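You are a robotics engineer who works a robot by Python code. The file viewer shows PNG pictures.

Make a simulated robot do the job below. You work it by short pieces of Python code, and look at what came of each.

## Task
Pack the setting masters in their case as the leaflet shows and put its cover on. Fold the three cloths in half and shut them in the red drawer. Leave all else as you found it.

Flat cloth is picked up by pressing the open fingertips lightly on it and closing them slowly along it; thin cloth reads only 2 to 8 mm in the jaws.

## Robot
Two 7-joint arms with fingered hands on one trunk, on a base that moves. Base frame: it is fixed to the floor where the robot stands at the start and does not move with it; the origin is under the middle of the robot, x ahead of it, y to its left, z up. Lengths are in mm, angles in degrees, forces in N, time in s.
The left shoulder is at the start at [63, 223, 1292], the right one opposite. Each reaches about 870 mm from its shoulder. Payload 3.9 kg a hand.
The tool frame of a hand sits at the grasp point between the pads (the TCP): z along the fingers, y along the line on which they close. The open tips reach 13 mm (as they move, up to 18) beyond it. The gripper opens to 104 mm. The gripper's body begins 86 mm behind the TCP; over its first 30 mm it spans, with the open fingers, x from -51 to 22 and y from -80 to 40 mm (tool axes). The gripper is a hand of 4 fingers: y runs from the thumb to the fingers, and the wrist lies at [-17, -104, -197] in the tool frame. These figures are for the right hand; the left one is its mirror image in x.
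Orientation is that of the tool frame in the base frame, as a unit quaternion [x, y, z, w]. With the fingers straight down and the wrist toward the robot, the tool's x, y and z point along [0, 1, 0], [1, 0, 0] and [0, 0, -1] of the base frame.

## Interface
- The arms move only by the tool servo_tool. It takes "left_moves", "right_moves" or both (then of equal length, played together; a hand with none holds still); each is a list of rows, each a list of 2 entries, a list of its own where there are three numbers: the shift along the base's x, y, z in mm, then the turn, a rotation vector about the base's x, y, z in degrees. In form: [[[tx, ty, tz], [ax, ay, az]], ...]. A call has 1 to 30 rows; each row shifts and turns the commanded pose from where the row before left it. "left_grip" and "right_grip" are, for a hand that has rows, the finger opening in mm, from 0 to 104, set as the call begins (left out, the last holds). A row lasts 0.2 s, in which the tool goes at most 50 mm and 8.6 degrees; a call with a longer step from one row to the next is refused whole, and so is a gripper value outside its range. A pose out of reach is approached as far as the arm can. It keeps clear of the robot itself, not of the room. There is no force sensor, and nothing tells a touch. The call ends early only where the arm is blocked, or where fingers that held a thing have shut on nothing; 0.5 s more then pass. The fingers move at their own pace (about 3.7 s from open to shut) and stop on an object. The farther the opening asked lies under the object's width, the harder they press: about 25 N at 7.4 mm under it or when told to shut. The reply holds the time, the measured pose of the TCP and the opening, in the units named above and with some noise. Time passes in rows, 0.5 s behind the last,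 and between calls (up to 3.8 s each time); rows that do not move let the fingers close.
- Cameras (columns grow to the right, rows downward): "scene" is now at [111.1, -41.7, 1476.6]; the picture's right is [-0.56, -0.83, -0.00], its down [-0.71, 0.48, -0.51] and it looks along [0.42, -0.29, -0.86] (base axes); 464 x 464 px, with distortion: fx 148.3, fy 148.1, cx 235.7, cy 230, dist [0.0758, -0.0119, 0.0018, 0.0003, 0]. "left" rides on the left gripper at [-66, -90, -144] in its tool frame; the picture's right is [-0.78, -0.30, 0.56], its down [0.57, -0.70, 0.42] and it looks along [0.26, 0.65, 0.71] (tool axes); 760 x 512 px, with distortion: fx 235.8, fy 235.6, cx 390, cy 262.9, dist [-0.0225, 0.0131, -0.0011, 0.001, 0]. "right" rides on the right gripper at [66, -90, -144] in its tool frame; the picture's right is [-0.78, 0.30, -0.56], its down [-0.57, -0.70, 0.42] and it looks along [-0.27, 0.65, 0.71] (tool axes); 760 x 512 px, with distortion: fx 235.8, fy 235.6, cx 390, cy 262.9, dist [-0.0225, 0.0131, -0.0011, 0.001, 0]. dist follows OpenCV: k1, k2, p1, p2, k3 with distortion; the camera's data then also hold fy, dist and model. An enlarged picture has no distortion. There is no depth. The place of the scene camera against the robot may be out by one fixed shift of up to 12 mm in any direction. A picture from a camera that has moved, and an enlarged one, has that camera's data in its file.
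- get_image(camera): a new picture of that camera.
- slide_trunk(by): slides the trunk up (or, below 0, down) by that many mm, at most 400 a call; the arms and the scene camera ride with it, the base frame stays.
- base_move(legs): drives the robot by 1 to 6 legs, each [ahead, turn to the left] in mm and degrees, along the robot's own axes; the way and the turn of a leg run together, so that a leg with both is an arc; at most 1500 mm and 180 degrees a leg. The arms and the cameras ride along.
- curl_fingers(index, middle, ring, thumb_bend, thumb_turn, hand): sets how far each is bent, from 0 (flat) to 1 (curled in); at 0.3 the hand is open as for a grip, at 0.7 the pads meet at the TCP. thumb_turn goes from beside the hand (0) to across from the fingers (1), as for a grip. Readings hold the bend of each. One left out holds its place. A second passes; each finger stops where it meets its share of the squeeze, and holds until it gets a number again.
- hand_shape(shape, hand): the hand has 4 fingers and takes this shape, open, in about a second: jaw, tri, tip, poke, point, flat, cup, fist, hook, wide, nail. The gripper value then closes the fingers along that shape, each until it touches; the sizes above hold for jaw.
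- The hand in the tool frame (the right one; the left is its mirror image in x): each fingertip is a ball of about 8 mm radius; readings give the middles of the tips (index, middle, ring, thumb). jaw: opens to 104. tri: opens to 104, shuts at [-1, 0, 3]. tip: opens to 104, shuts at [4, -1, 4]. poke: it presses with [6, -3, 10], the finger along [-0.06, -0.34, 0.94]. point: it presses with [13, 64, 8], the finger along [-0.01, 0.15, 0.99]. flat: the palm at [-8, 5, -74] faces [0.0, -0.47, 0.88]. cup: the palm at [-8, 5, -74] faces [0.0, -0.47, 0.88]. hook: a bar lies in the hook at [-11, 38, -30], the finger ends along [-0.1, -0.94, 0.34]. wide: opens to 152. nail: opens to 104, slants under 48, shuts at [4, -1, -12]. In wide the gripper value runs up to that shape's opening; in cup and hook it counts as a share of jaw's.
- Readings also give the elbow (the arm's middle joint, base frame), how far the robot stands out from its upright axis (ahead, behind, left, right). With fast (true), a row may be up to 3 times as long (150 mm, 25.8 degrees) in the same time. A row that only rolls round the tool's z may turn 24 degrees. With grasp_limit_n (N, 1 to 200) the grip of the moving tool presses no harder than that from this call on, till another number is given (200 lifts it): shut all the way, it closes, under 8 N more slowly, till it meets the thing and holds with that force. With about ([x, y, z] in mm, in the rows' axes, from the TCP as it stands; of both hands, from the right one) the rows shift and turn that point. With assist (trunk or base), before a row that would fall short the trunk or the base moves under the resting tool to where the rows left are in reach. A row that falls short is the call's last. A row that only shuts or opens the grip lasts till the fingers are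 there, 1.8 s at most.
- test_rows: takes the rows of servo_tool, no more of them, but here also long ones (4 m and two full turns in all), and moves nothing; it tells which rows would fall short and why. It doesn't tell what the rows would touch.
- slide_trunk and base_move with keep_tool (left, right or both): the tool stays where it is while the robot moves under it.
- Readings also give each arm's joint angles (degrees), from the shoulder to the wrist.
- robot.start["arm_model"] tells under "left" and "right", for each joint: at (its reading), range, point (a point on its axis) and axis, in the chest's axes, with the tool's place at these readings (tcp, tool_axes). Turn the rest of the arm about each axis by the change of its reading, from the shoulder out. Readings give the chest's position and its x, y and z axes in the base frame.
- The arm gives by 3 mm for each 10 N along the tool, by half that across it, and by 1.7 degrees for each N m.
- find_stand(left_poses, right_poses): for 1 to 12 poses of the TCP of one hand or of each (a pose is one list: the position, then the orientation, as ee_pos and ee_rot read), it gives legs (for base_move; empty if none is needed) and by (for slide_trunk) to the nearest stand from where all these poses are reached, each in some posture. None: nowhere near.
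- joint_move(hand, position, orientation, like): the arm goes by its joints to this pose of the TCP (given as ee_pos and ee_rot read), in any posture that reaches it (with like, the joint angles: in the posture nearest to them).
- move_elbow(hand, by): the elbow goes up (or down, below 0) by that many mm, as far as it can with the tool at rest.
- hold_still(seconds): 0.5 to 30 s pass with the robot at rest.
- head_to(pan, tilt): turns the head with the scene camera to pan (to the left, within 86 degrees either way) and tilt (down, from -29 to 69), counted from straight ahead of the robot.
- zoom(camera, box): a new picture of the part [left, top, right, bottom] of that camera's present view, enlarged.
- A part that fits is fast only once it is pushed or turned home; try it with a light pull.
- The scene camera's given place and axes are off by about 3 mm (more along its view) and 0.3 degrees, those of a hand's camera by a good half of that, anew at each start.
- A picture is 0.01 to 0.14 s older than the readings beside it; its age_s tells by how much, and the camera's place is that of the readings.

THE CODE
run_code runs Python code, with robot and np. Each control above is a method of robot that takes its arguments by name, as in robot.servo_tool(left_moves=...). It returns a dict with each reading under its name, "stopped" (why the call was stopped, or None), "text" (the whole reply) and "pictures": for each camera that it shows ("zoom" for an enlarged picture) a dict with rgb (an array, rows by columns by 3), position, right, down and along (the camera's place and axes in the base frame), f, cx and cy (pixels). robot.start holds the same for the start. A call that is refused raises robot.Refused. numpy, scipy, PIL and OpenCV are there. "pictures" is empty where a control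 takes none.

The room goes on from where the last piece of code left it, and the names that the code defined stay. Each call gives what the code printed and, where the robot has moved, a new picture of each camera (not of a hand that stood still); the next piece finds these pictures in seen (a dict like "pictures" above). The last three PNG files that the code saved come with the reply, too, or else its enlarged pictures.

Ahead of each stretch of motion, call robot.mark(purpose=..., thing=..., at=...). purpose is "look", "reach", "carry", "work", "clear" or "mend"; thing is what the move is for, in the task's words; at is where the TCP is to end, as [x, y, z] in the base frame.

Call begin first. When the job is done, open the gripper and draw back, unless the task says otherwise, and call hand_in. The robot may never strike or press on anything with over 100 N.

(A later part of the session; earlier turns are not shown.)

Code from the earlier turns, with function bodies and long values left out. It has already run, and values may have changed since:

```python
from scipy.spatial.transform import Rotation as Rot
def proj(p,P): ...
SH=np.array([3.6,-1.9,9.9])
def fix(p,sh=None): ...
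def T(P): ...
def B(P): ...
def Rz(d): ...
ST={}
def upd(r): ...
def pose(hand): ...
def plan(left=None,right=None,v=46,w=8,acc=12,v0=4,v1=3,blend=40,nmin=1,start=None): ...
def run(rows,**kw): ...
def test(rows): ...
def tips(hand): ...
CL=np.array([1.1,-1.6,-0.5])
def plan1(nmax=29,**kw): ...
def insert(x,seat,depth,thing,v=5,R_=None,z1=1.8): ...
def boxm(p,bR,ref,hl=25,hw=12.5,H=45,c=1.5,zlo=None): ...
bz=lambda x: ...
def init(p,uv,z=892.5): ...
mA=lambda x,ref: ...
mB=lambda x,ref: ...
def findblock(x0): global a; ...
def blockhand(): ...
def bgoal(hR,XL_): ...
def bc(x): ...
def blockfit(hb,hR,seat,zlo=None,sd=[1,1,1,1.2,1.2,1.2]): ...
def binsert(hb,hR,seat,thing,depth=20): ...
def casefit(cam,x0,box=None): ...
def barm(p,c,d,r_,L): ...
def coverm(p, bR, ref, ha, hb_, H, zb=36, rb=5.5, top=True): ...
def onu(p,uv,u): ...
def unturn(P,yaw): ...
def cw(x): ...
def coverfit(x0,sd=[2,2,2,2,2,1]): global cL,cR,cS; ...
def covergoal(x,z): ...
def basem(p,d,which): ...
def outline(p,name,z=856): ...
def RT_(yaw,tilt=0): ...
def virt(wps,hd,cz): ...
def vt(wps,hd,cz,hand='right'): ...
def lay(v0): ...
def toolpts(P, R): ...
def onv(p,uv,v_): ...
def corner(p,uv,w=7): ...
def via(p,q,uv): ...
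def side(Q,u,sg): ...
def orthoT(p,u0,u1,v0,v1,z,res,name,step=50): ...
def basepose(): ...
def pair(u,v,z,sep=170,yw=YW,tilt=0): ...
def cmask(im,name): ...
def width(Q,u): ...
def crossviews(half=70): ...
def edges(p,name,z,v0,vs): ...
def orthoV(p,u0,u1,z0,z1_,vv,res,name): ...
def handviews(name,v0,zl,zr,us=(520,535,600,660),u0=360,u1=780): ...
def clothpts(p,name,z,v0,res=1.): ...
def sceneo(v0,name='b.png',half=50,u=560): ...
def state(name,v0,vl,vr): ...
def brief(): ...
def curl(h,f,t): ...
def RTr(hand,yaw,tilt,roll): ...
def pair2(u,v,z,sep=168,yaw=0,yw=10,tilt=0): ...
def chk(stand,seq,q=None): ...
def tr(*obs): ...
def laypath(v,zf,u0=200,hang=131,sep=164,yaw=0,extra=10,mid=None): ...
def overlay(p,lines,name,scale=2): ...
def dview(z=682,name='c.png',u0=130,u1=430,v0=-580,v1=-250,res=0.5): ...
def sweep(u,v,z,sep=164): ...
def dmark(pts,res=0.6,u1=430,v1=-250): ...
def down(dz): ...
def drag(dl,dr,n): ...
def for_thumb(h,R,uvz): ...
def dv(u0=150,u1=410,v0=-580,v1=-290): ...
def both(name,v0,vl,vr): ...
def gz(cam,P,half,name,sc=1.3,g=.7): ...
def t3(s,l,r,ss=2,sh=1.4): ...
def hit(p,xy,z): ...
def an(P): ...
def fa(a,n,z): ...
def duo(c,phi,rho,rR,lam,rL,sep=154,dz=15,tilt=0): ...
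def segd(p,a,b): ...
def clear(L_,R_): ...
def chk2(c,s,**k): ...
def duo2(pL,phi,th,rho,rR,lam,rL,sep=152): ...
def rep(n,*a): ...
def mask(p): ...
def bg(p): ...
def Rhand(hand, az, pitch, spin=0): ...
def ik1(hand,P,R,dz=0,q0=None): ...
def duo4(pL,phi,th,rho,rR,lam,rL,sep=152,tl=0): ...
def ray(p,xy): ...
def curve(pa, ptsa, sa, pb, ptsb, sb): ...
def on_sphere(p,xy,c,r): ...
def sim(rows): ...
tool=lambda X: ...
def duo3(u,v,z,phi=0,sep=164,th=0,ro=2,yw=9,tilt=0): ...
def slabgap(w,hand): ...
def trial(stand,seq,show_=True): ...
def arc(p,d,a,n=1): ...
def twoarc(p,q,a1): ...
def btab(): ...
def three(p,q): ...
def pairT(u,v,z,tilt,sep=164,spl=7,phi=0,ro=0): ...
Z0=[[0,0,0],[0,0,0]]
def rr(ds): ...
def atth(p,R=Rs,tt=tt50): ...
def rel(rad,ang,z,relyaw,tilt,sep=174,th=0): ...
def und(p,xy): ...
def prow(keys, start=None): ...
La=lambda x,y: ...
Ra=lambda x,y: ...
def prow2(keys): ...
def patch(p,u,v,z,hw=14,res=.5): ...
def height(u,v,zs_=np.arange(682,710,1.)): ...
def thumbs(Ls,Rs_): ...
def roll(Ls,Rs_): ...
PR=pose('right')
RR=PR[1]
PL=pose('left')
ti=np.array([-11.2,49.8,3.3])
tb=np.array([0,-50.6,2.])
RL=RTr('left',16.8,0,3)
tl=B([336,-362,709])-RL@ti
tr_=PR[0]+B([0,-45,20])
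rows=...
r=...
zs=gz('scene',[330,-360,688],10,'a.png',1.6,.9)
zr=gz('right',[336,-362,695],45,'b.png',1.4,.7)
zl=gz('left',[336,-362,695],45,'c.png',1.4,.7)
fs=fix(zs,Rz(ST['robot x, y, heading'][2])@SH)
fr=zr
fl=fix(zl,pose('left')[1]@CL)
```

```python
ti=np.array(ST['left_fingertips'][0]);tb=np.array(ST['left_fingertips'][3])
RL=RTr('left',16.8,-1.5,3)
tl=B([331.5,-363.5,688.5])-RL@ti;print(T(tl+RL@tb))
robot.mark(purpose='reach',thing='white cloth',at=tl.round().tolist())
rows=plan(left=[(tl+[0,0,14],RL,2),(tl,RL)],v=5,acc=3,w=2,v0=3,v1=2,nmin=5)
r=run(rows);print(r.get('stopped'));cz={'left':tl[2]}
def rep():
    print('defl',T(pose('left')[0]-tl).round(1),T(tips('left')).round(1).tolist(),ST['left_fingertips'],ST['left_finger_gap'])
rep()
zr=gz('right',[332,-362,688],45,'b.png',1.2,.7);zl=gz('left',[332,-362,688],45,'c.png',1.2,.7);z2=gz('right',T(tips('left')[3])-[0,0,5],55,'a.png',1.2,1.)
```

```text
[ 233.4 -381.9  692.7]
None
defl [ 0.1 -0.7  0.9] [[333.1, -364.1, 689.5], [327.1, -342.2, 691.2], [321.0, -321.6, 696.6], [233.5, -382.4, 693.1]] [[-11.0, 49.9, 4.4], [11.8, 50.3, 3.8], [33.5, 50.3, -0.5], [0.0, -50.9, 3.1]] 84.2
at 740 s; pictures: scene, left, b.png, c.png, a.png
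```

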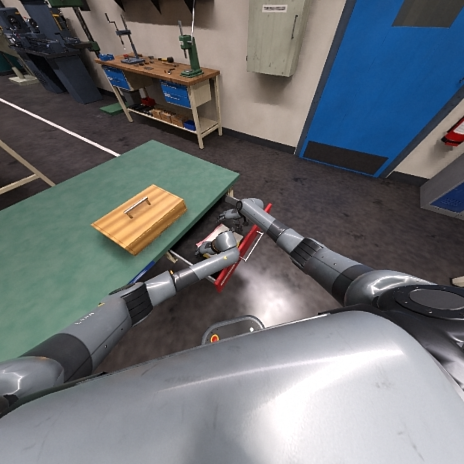

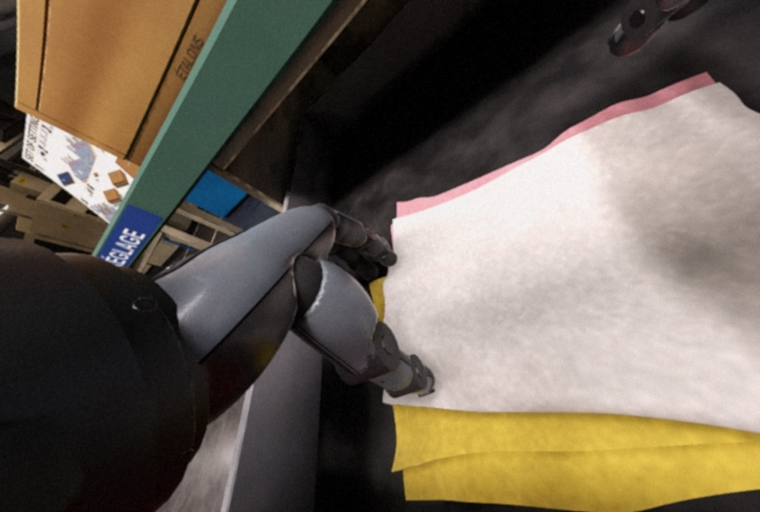

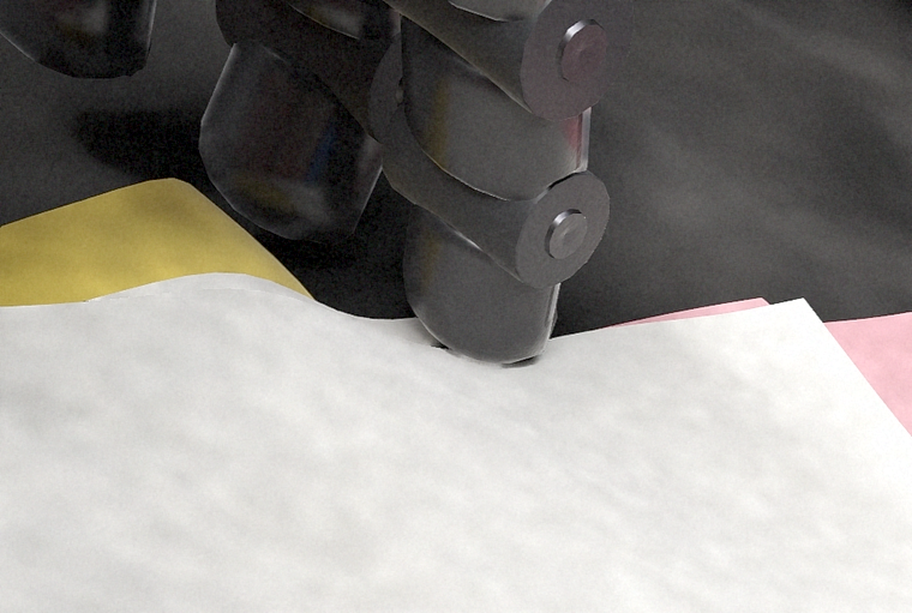

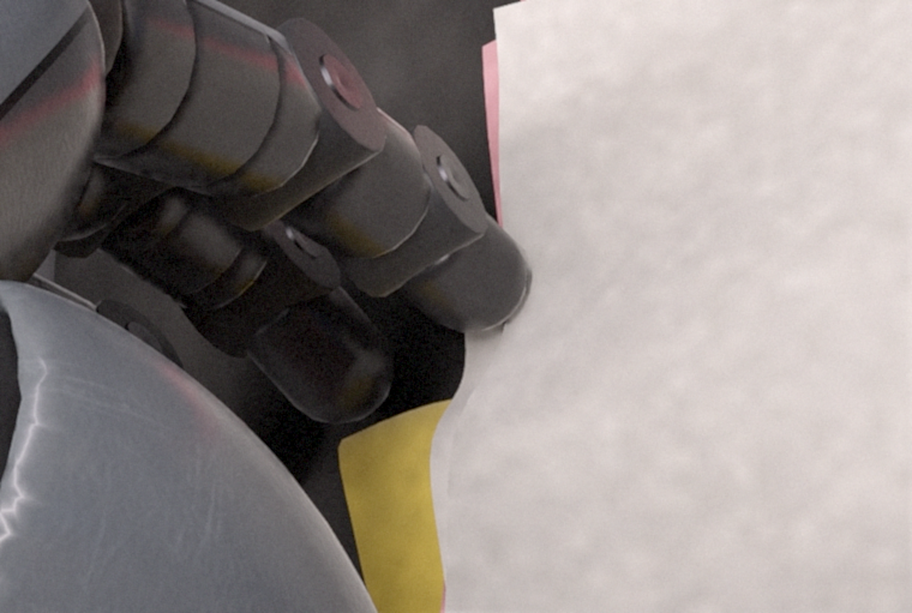

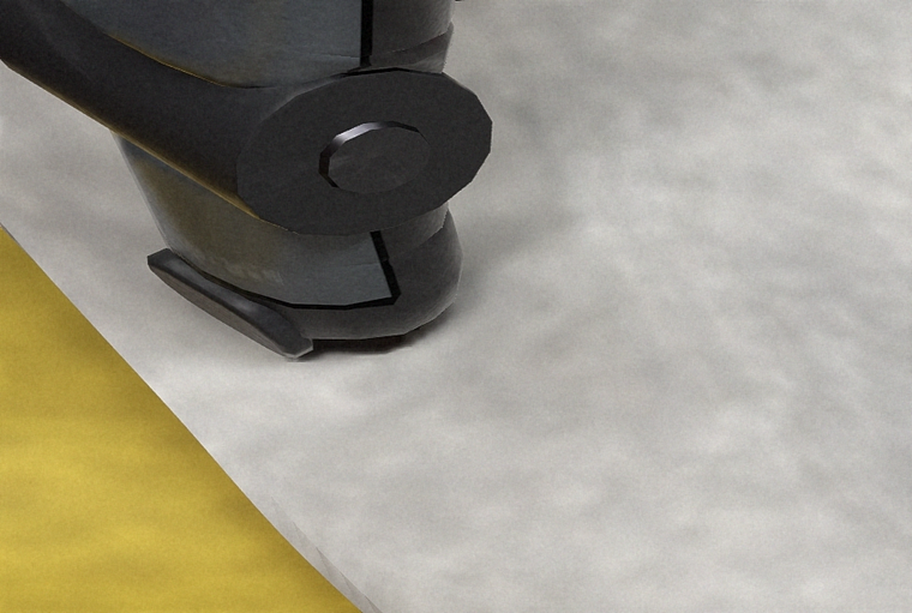

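```python
P,R=pose('left');I0=tl+RL@ti
R1=RTr('left',16.8,-0.1,3);P1=I0-R1@ti+[0,0,-0.2]
ti2=np.array([-11.7,57.6,3.4]);tb2=np.array([0,-59.3,1.5])
R2=RTr('left',16.0,0.3,3);P2=I0-R2@ti2+[0,0,-0.2]
print(T(P1+R1@tb),T(P2+R2@tb2))
robot.mark(purpose='work',thing='white cloth',at=P2.round().tolist())
def step(Pa,Ra,Pb,Rb,n): return [[((Pb-Pa)/n).tolist(),(np.degrees(Rot.from_matrix(Rb@Ra.T).as_rotvec())/n).tolist()]]*n
r=upd(robot.servo_tool(left_moves=step(tl,RL,P1,R1,1)));tl=P1;rep()
r=upd(robot.servo_tool(left_moves=step(P1,R1,P2,R2,3)+[Z0],left_grip=101));tl=P2;rep()
gl,gr,zs=dview(690,'c.png',170,430,-600,-310,0.5)
zl=gz('left',[332,-362,688],45,'b.png',1.0,.7);z2=gz('right',T(tips('left')[3])-[0,0,5],55,'a.png',1.0,1.)
```

```text
[ 233.3 -381.9  690. ] [ 215.9 -384.6  690.2]
defl [0.4 0.7 0.7] [[333.4, -362.2, 688.8], [327.1, -340.4, 690.6], [320.8, -319.9, 696.1], [233.8, -381.4, 690.5]] [[-11.0, 49.9, 4.4], [11.8, 50.3, 3.8], [33.5, 50.3, -0.5], [0.0, -50.9, 3.1]] 84.2
defl [0.2 0.3 0.7] [[333.4, -363.1, 688.6], [325.8, -340.8, 689.9], [318.9, -318.5, 694.3], [215.8, -384.4, 690.2]] [[-12.2, 59.2, 3.7], [11.3, 58.1, 3.6], [34.8, 57.7, 0.5], [0.0, -59.7, 2.3]] 102.6
at 742 s; pictures: scene, left, c.png, b.png, a.png
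```

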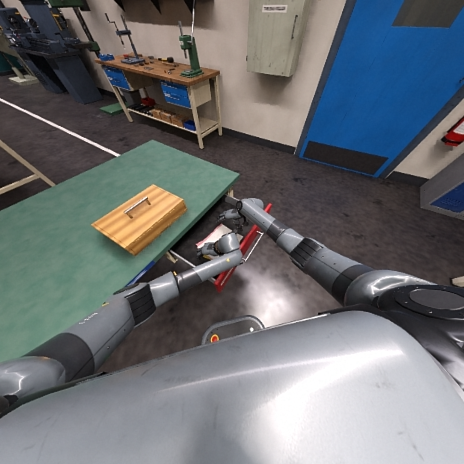

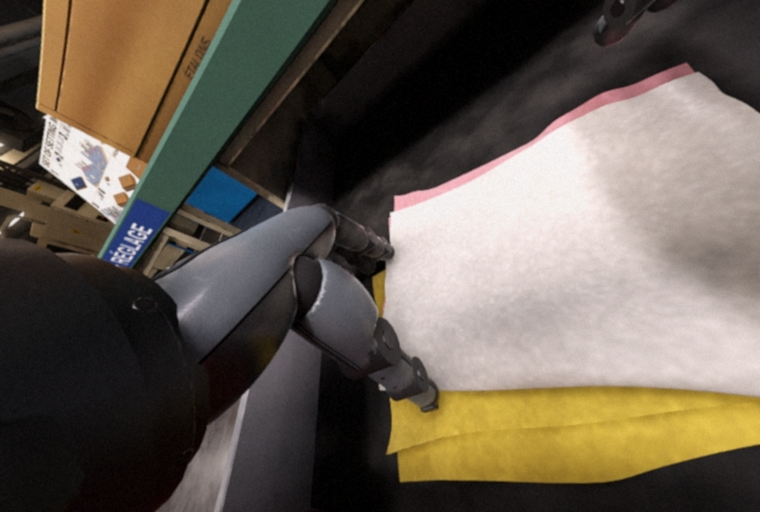

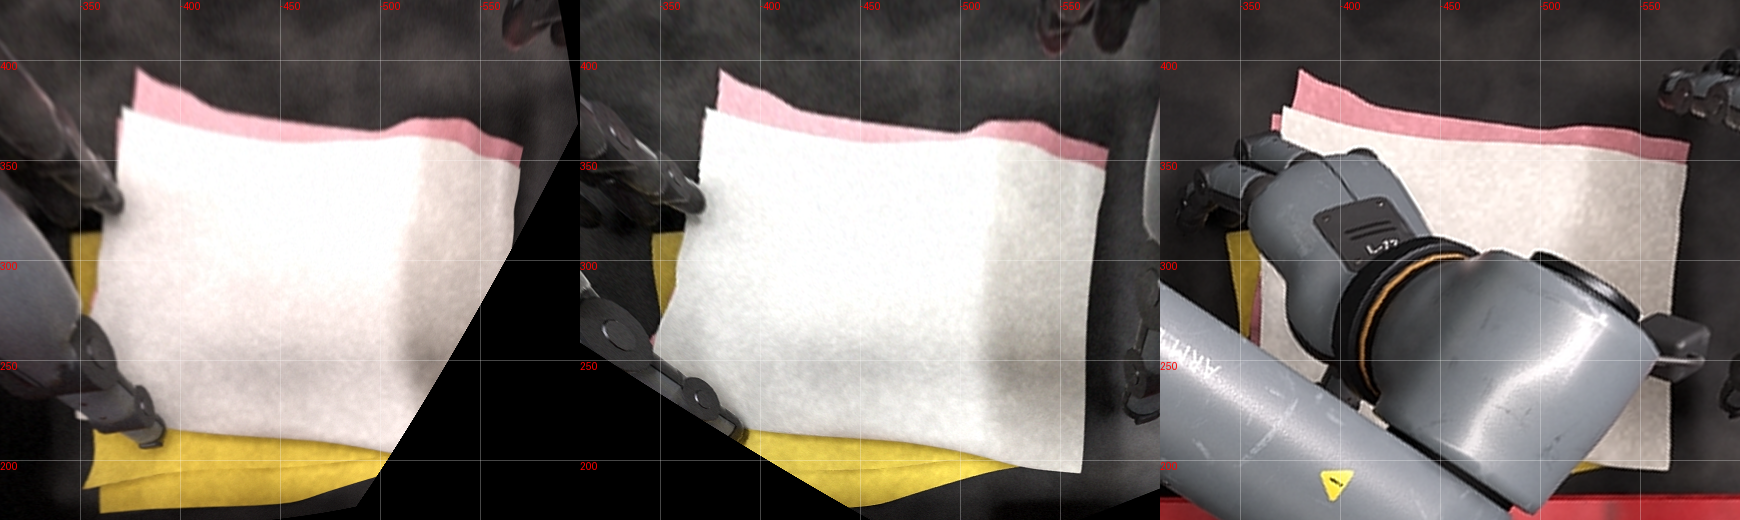

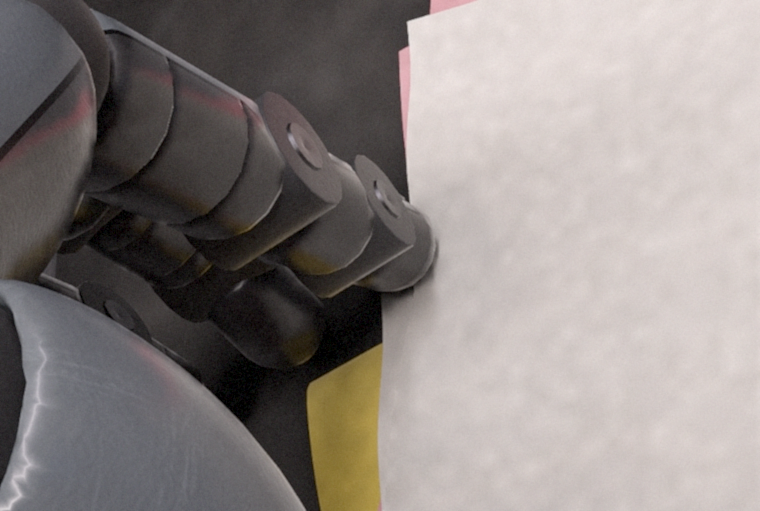

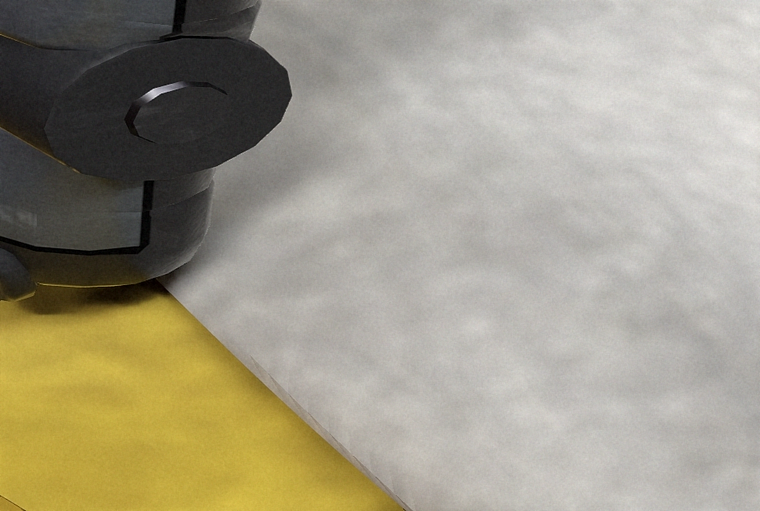

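```python
zl=gz('left',[332,-362,684],22,'b.png',1.4,1.);zr=gz('right',[332,-362,686],25,'a.png',1.4,1.2)
fl=fix(zl,pose('left')[1]@CL);fr=zr
I=tips('left')[0]
for p in(fl,fr): print([np.round(np.array(proj(p,I+B(np.array(d,float))))*1.4).tolist() for d in([0,0,0],[0,0,-8],[0,5,-8],[5,0,-8])])
```

```text
[[510.0, 276.0], [593.0, 335.0], [525.0, 368.0], [586.0, 266.0]]
[[564.0, 330.0], [565.0, 441.0], [498.0, 386.0], [639.0, 424.0]]
at 742 s; pictures: b.png, a.png
```

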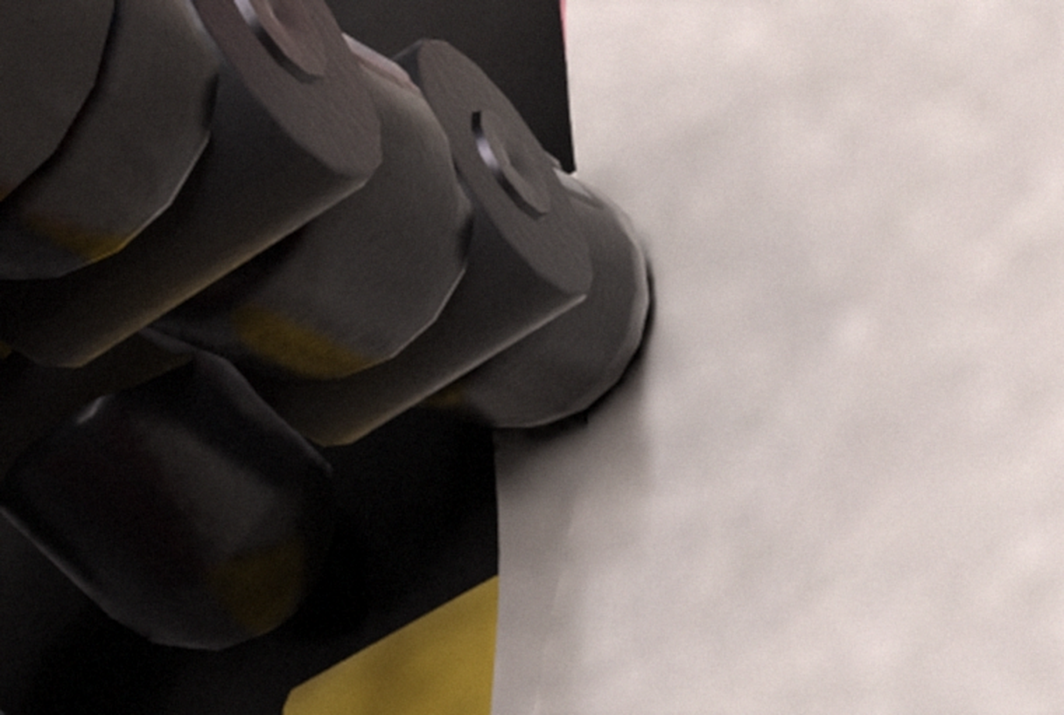

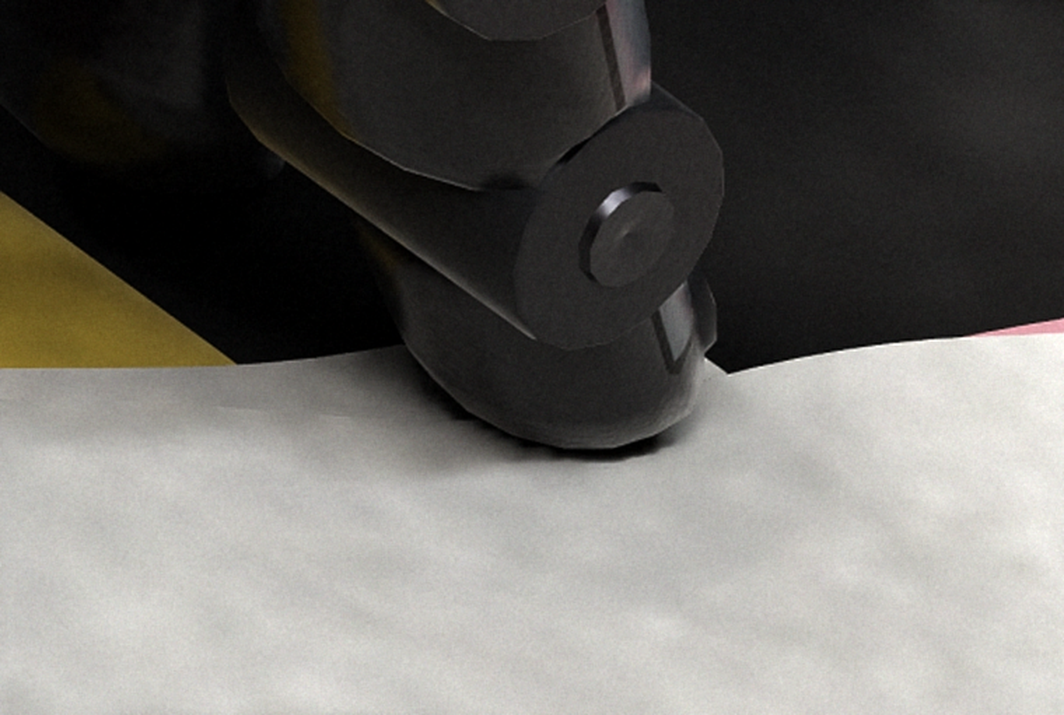

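```python
ti=np.array([-11.0,49.9,4.2]);tb=np.array([0,-50.9,3.1])
def lp(I,yaw,tilt,t=ti): R=RTr('left',yaw,tilt,3);return B(np.array(I,float))-R@t,R
P,R=pose('left')
A=(P+[0,0,6],R);Bq=lp([334,-359,696],18,-1.5);C=lp([334.5,-357.6,692],18,-0.3);D=lp([334.5,-357.6,687],18,0.7)
print(T(D[0]+D[1]@tb))
robot.mark(purpose='mend',thing='white cloth',at=D[0].round().tolist())
r=upd(robot.servo_tool(left_moves=step(P,R,*A,1)))
r=upd(robot.servo_tool(left_moves=step(*A,*Bq,3)+step(*Bq,*C,1)+step(*C,*D,2),left_grip=84));tl=D[0];rep()
zl=gz('left',[332,-360,684],22,'b.png',1.2,1.);zr=gz('right',[332,-360,686],25,'a.png',1.2,1.2);z2=gz('right',T(tips('left')[3])-[0,0,5],55,'c.png',1.0,1.)
fl=fix(zl,pose('left')[1]@CL);fr=zr;I=tips('left')[0]
for p in(fl,fr): print([np.round(np.array(proj(p,I+B(np.array(d,float))))*1.2).tolist() for d in([0,0,0],[0,0,-8],[0,5,-8],[5,0,-8])])
```

```text
[ 235.2 -378.4  687.4]
defl [0.7 0.3 1.7] [[335.5, -357.4, 688.7], [327.5, -336.4, 690.2], [320.4, -315.7, 694.4], [234.1, -379.7, 688.6]] [[-11.1, 50.2, 4.2], [11.4, 49.1, 3.9], [33.5, 48.8, 0.8], [-1.1, -53.1, 3.6]] 85.3
[[387.0, 222.0], [460.0, 272.0], [400.0, 298.0], [456.0, 209.0]]
[[471.0, 235.0], [473.0, 331.0], [416.0, 284.0], [537.0, 318.0]]
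at 744 s; pictures: scene, left, b.png, a.png, c.png
```

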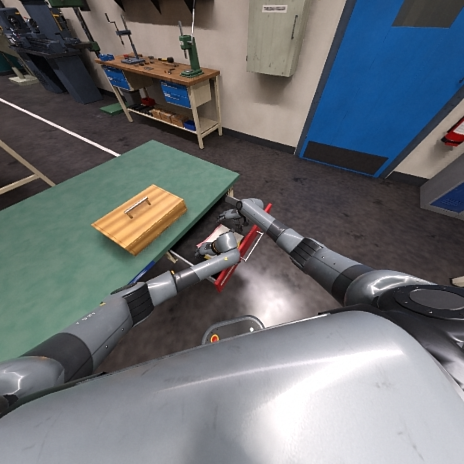

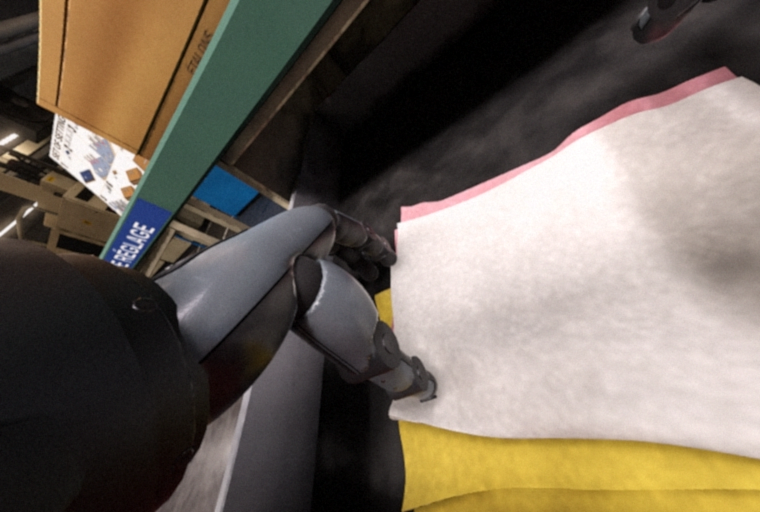

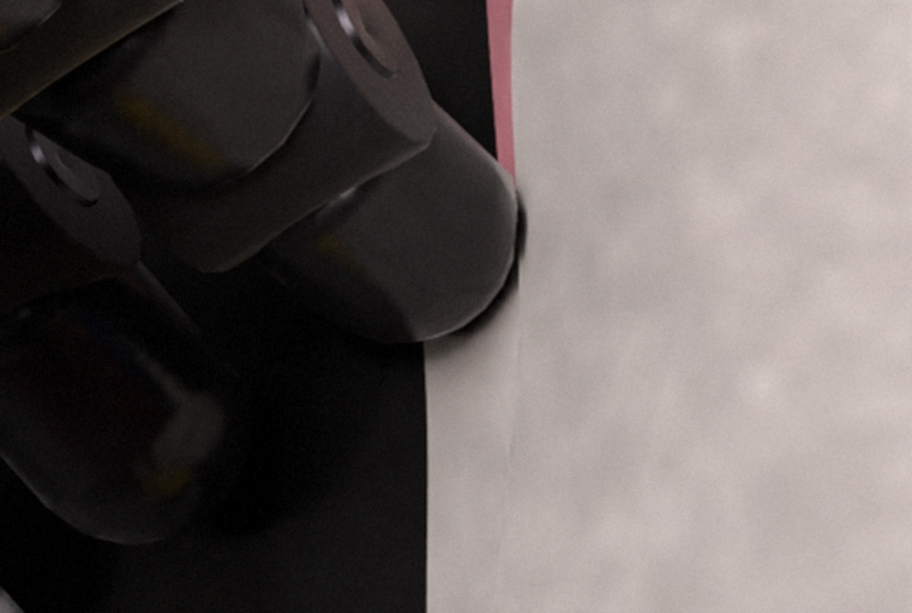

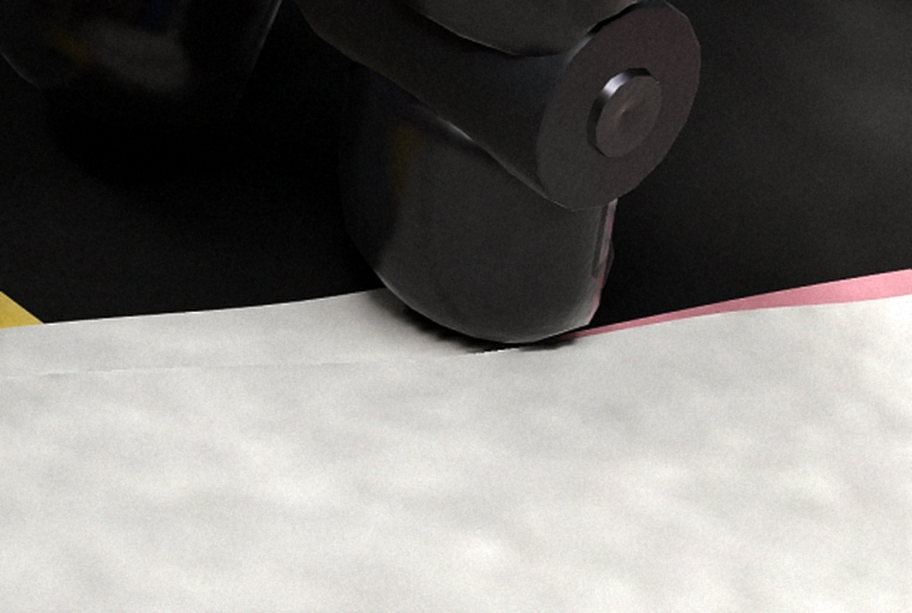

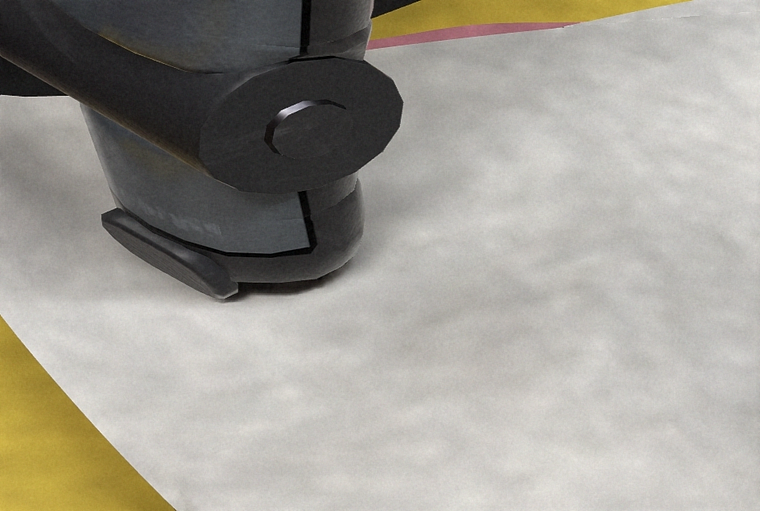

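```python
E=lp([334.8,-357.6,687.2],17.2,1.0,ti2);print(T(E[0]+E[1]@tb2))
robot.mark(purpose='work',thing='white cloth',at=E[0].round().tolist())
r=upd(robot.servo_tool(left_moves=step(*D,*E,3)+[Z0],left_grip=101));tl=E[0];rep()
gl,gr,zs=dview(686,'c.png',160,420,-600,-310,0.5)
zl=gz('left',[332,-362,686],45,'b.png',1.0,1.);z2=gz('right',T(tips('left')[3])-[0,0,5],65,'a.png',1.0,1.)
```

```text
[ 219.7 -381.1  687.7]
defl [-0.4  0.   0.6] [[335.0, -358.1, 688.9], [327.8, -336.5, 687.9], [320.2, -313.3, 692.5], [218.0, -382.5, 689.6]] [[-12.5, 58.0, 2.3], [10.2, 57.6, 4.5], [34.8, 57.3, 1.2], [-0.7, -60.9, 0.1]] 92.6
at 746 s; pictures: scene, left, c.png, b.png, a.png
```

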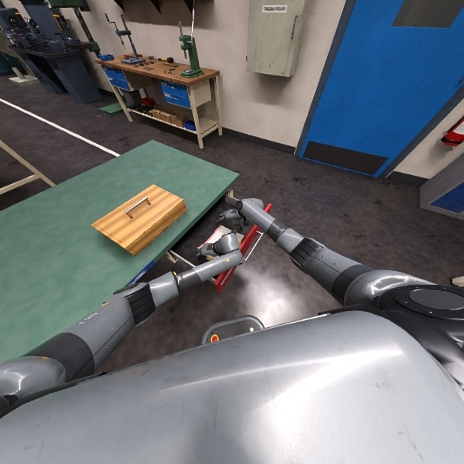

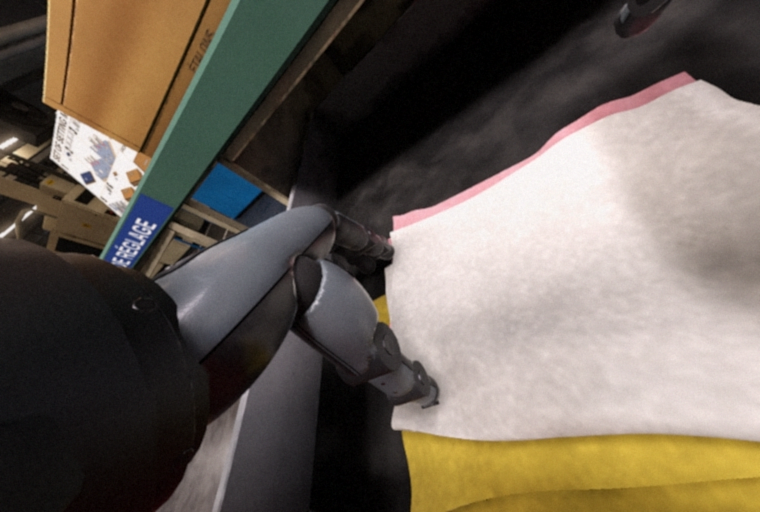

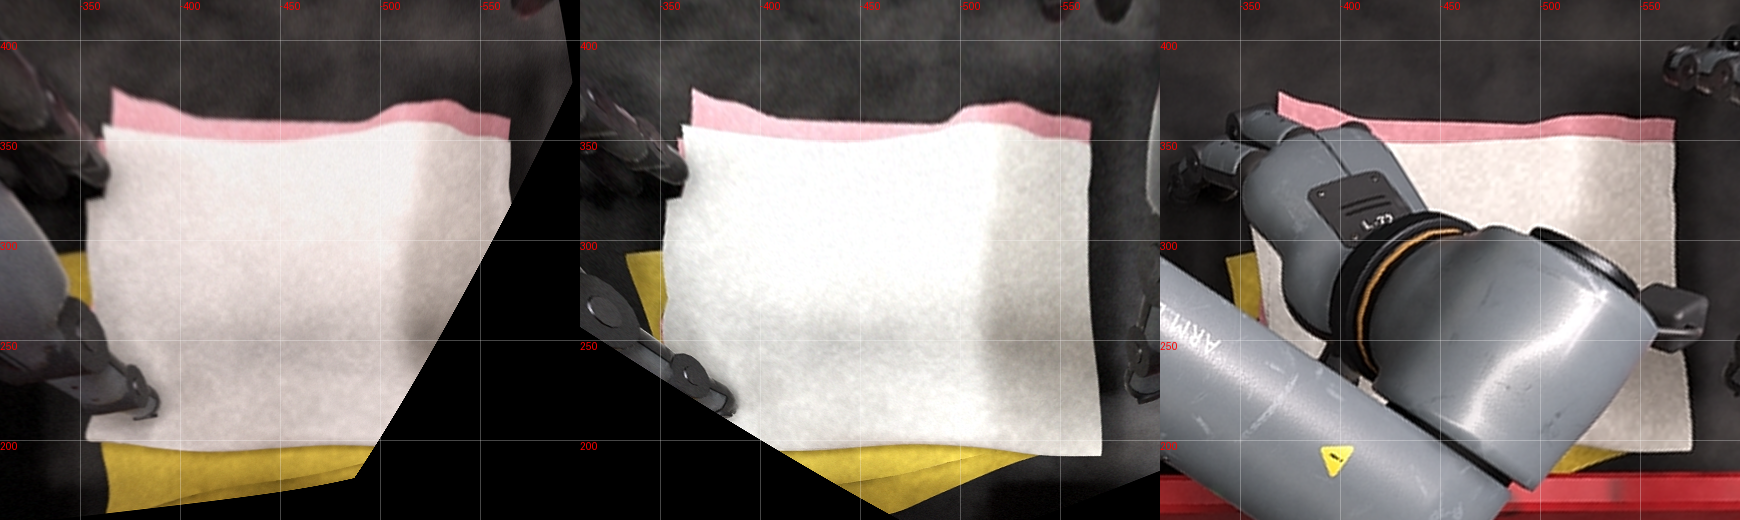

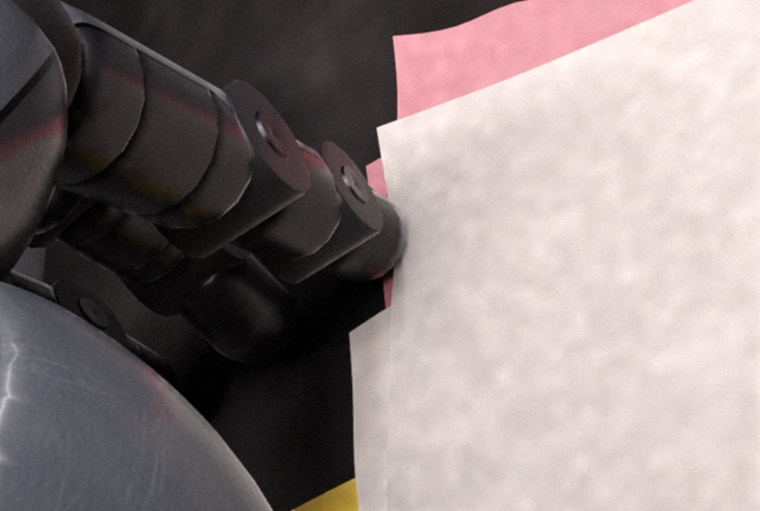

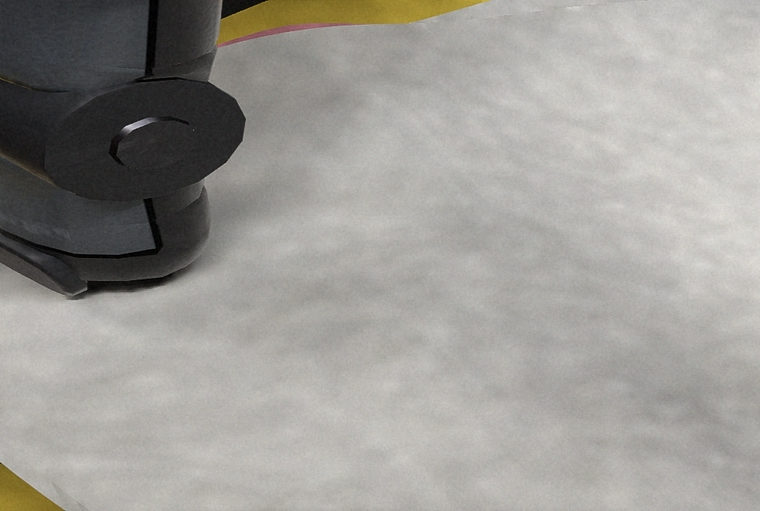

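```python
fl=fix(zl,pose('left')[1]@CL)
for z in(682,686): print(z,[hit(fl,p,z)[:2].round(1).tolist() for p in[(349,333),(390,308),(377,128),(355,450),(386,450)]])
R=RTr('left',2,-1,0.5);tI=np.array([-12.2,59,3.3])
Hv=(B([346,-378,699])-R@tI,R)
P,R0_=pose('left')
rows=plan(left=[(P+[0,0,9],R0_,4),Hv],v=8,acc=4,w=5,nmin=5);print(sim(rows));r=test(rows)
if 'every row' in r['text']:
    robot.mark(purpose='mend',thing='white cloth',at=Hv[0].round().tolist())
    r=run(rows);r=upd(robot.curl_fingers(hand='left',index=.3,middle=.53,ring=.25,thumb_bend=.16));tl=Hv[0];rep()
zl=gz('left',[328,-364,686],45,'b.png',1.4,.8);zr=gz('right',[328,-362,688],42,'a.png',1.4,.8)
fl=fix(zl,pose('left')[1]@CL);fr=zr
for p in(fl,fr): print([[np.round(np.array(proj(p,t+B(np.array(d,float))))*1.4).tolist() for d in([0,0,0],[0,0,-18])] for t in tips('left')[:2]])
```

```text
682 [[321.8, -351.0], [323.1, -359.5], [360.6, -359.3], [300.6, -351.1], [298.6, -357.0]]
686 [[318.8, -354.0], [320.0, -362.2], [356.6, -362.0], [298.1, -354.1], [296.2, -359.8]]
[(209, 43), (207, 45), (206, 50), (204, 57), (204, 61)]
5 rows: every row is in reach
left fingertips at the last pose, as now bent (base frame): [[396.0, -324.0, 699.0], [392.0, -301.0, 698.0], [388.0, -278.0, 701.0], [281.0, -332.0, 701.0]]
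defl [ 0.7  0.1 -0.5] [[341.6, -378.4, 697.5], [318.4, -355.8, 698.2], [352.5, -331.6, 704.7], [215.5, -368.1, 708.5]] [[-12.2, 53.9, 4.5], [11.1, 31.4, 4.3], [34.3, 66.1, -2.6], [1.9, -72.0, -4.5]] 112.3
[[[545.0, 147.0], [628.0, 211.0]], [[440.0, 408.0], [532.0, 459.0]]]
[[[787.0, 361.0], [778.0, 504.0]], [[369.0, 234.0], [384.0, 400.0]]]
at 749 s; pictures: scene, left, b.png, a.png
```

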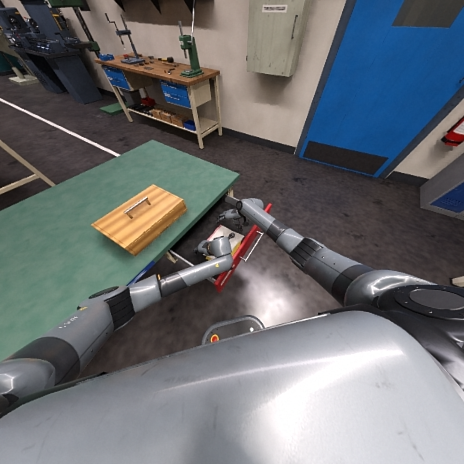

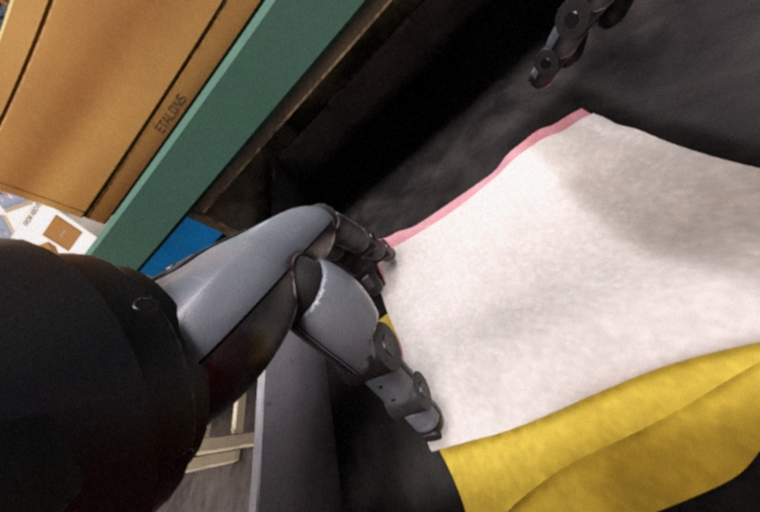

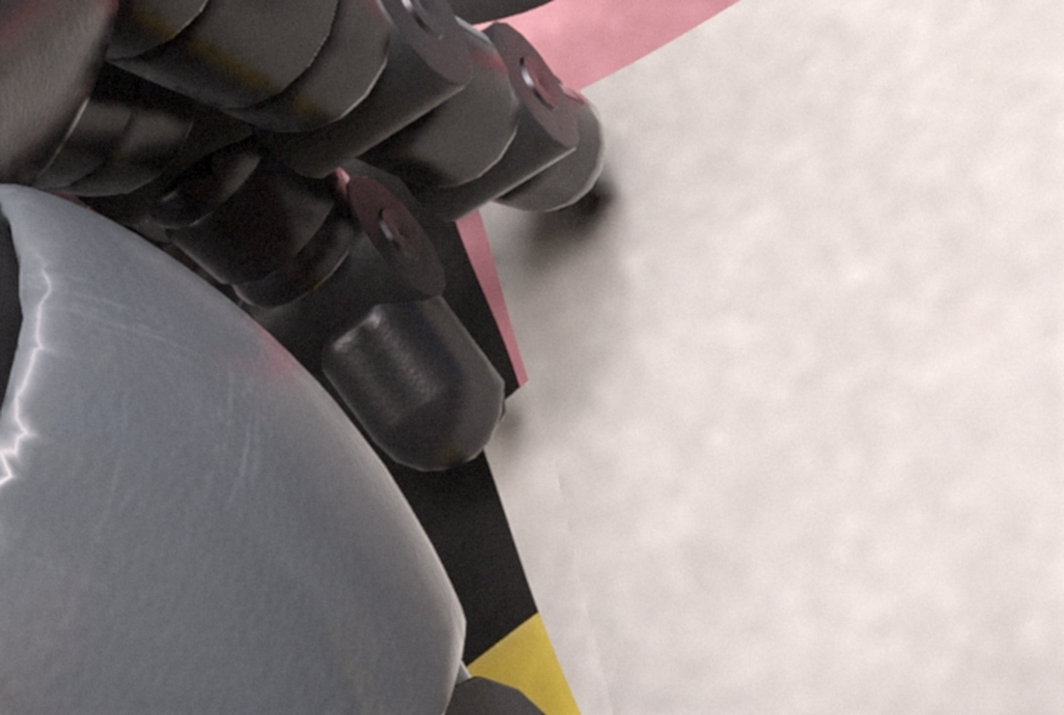

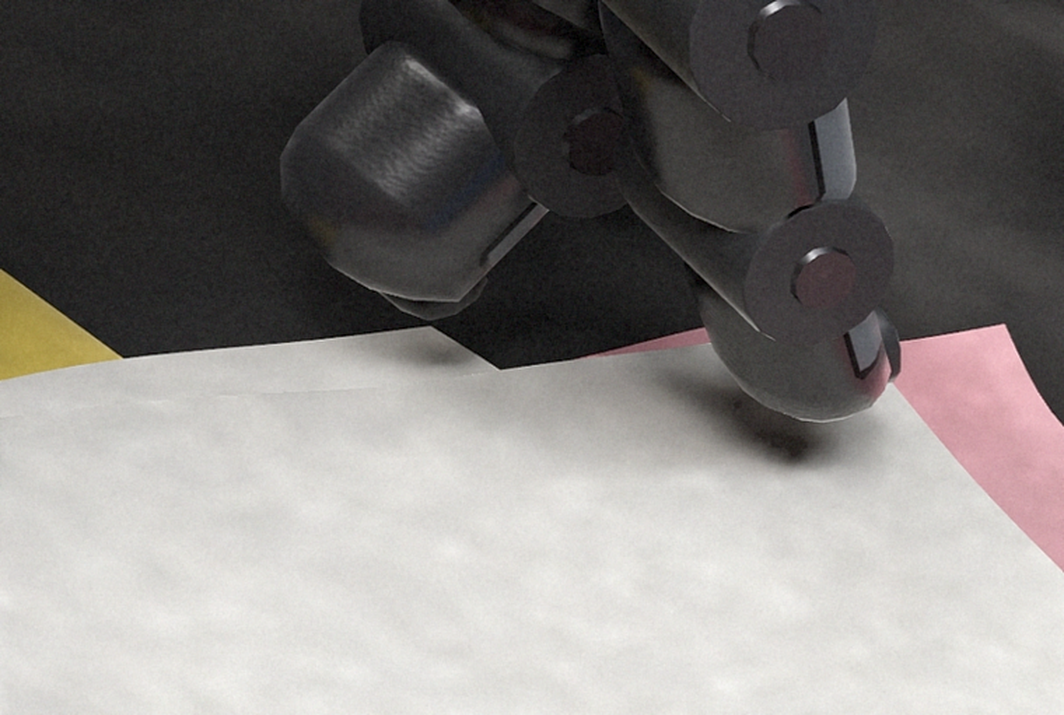

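```python
r=upd(robot.curl_fingers(hand='left',index=.235))
ft=np.array(ST['left_fingertips']);print(ft)
R=RTr('left',1,-7,4)
M=np.array([307.5,-352,690.2]);Pd=B(M)-R@ft[1];print(T(Pd+R@ft[0]),T(Pd+R@ft[2]),T(Pd+R@ft[3]))
robot.mark(purpose='reach',thing='white cloth',at=Pd.round().tolist())
rows=plan(left=[(Pd+[0,0,8],R,2),(Pd,R)],v=5,acc=3,w=3,v0=3,v1=2,nmin=5);print(sim(rows))
r=run(rows);tl=Pd;RLd=R;rep()
zl=gz('left',[328,-364,686],45,'b.png',1.4,.8);zr=gz('right',[328,-362,688],42,'a.png',1.4,.8)
fl=fix(zl,pose('left')[1]@CL);fr=zr
for p in(fl,fr): print([[np.round(np.array(proj(p,t+B(np.array(d,float))))*1.4).tolist() for d in([0,0,0],[0,0,-8])] for t in tips('left')[:2]])
```

```text
[[-12.2  53.9   4.5]
 [ 11.3  30.2   4.1]
 [ 34.3  66.1  -2.6]
 [  1.9 -72.   -4.5]]
[ 331.2 -375.   685.3] [ 343.7 -328.9  694.1] [ 207.2 -363.7  710.5]
[(205, 61), (206, 60), (208, 59), (208, 59), (208, 59)]
defl [-0.  -0.9  2. ] [[332.3, -374.9, 688.0], [307.5, -352.9, 692.4], [343.7, -329.7, 696.5], [207.1, -364.8, 712.1]] [[-11.3, 54.9, 4.2], [11.3, 30.2, 4.1], [34.3, 66.1, -2.6], [1.9, -72.0, -4.5]] 112.6
[[[586.0, 254.0], [626.0, 277.0]], [[492.0, 526.0], [535.0, 542.0]]]
[[[676.0, 431.0], [674.0, 495.0]], [[228.0, 285.0], [240.0, 360.0]]]
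at 752 s; pictures: scene, left, b.png, a.png
```

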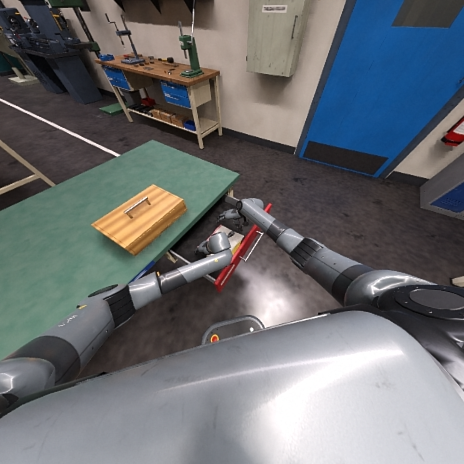

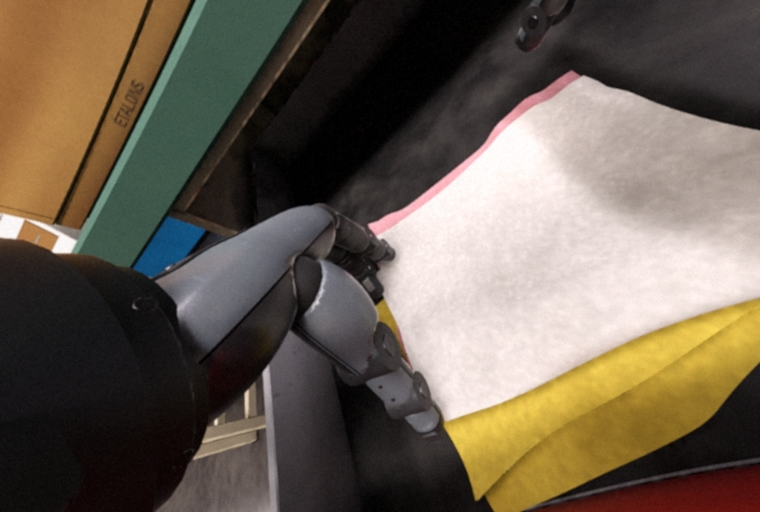

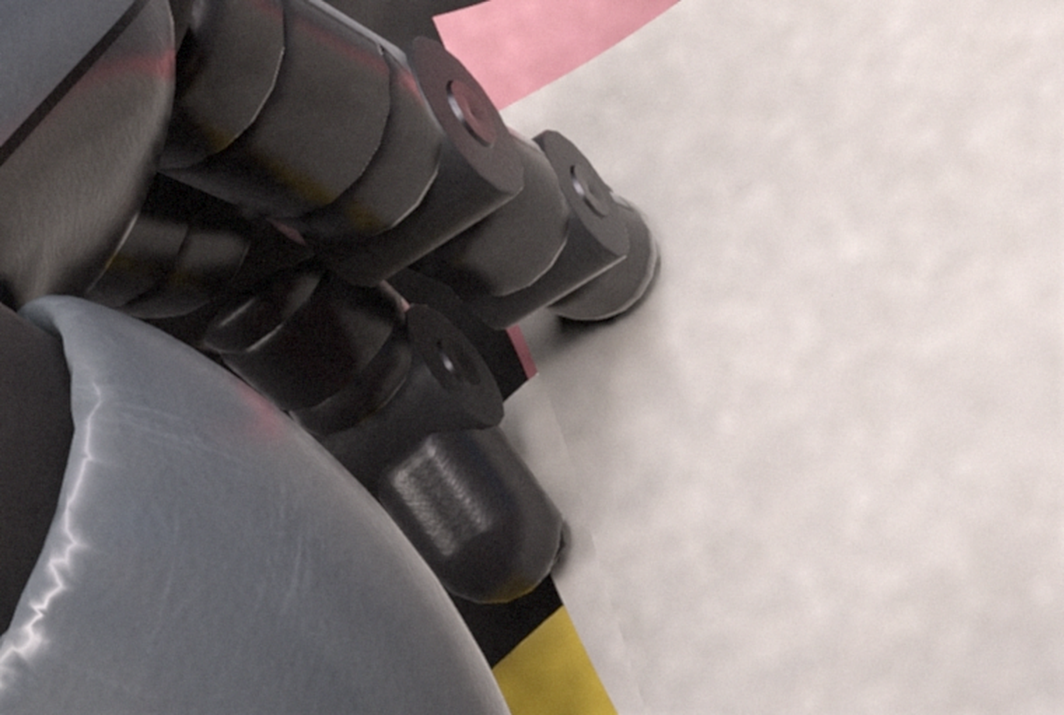

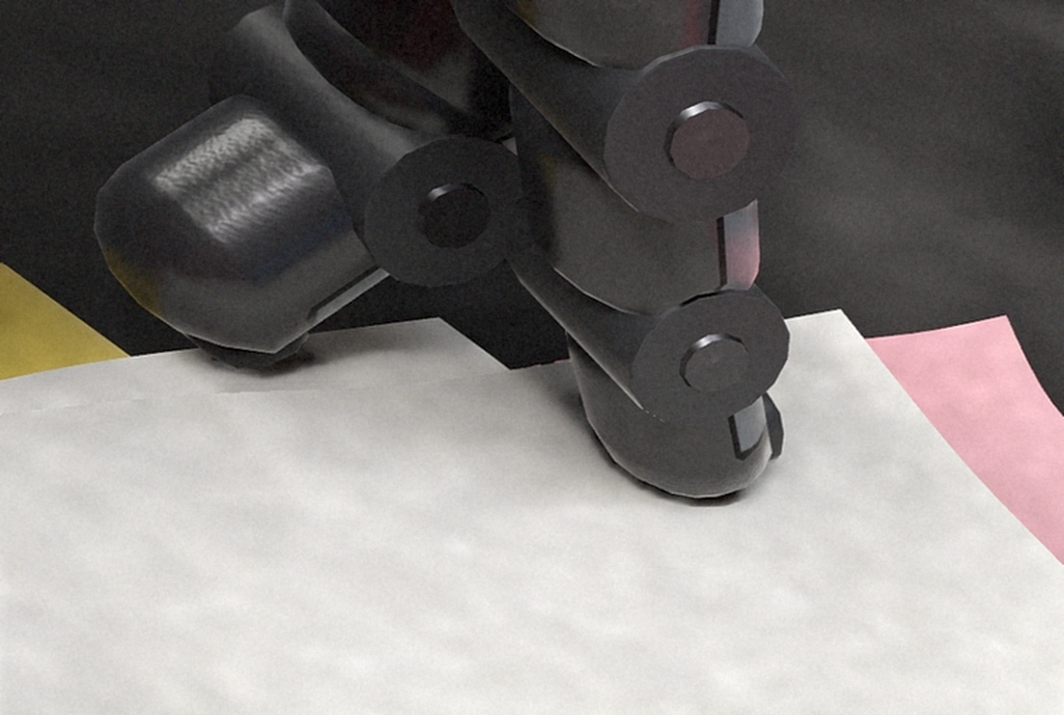

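```python
print(ST['left_bend'])
ft=np.array([[-11.8,54.3,4.4],[11.3,30.2,4.1]])
R=RTr('left',1,-4.5,3.2)
M=np.array([318.5,-352.7,689.4]);Pd2=B(M)-R@ft[1];print(T(Pd2+R@ft[0]))
robot.mark(purpose='mend',thing='white cloth',at=Pd2.round().tolist())
P,Rm=pose('left')
U=(P+[0,0,6],Rm);V=(Pd2+[0,0,8],R)
r=upd(robot.servo_tool(left_moves=step(P,Rm,*U,1)+step(*U,*V,2)+step(*V,Pd2,R,2)));tl=Pd2;rep()
zl=gz('left',[328,-364,686],45,'b.png',1.4,.8);zr=gz('right',[328,-362,688],42,'a.png',1.4,.8)
```

```text
[0.32, 0.53, 0.25, 0.14, 0.98]
[ 342.8 -375.3  685.9]
defl [-0.   0.5  1.1] [[344.8, -375.0, 686.9], [318.5, -352.1, 690.6], [354.5, -328.9, 695.9], [217.4, -363.9, 706.3]] [[-12.1, 56.3, 4.5], [11.3, 30.2, 4.1], [34.3, 66.1, -2.6], [1.9, -72.0, -4.5]] 113.1
at 754 s; pictures: scene, left, b.png, a.png
```

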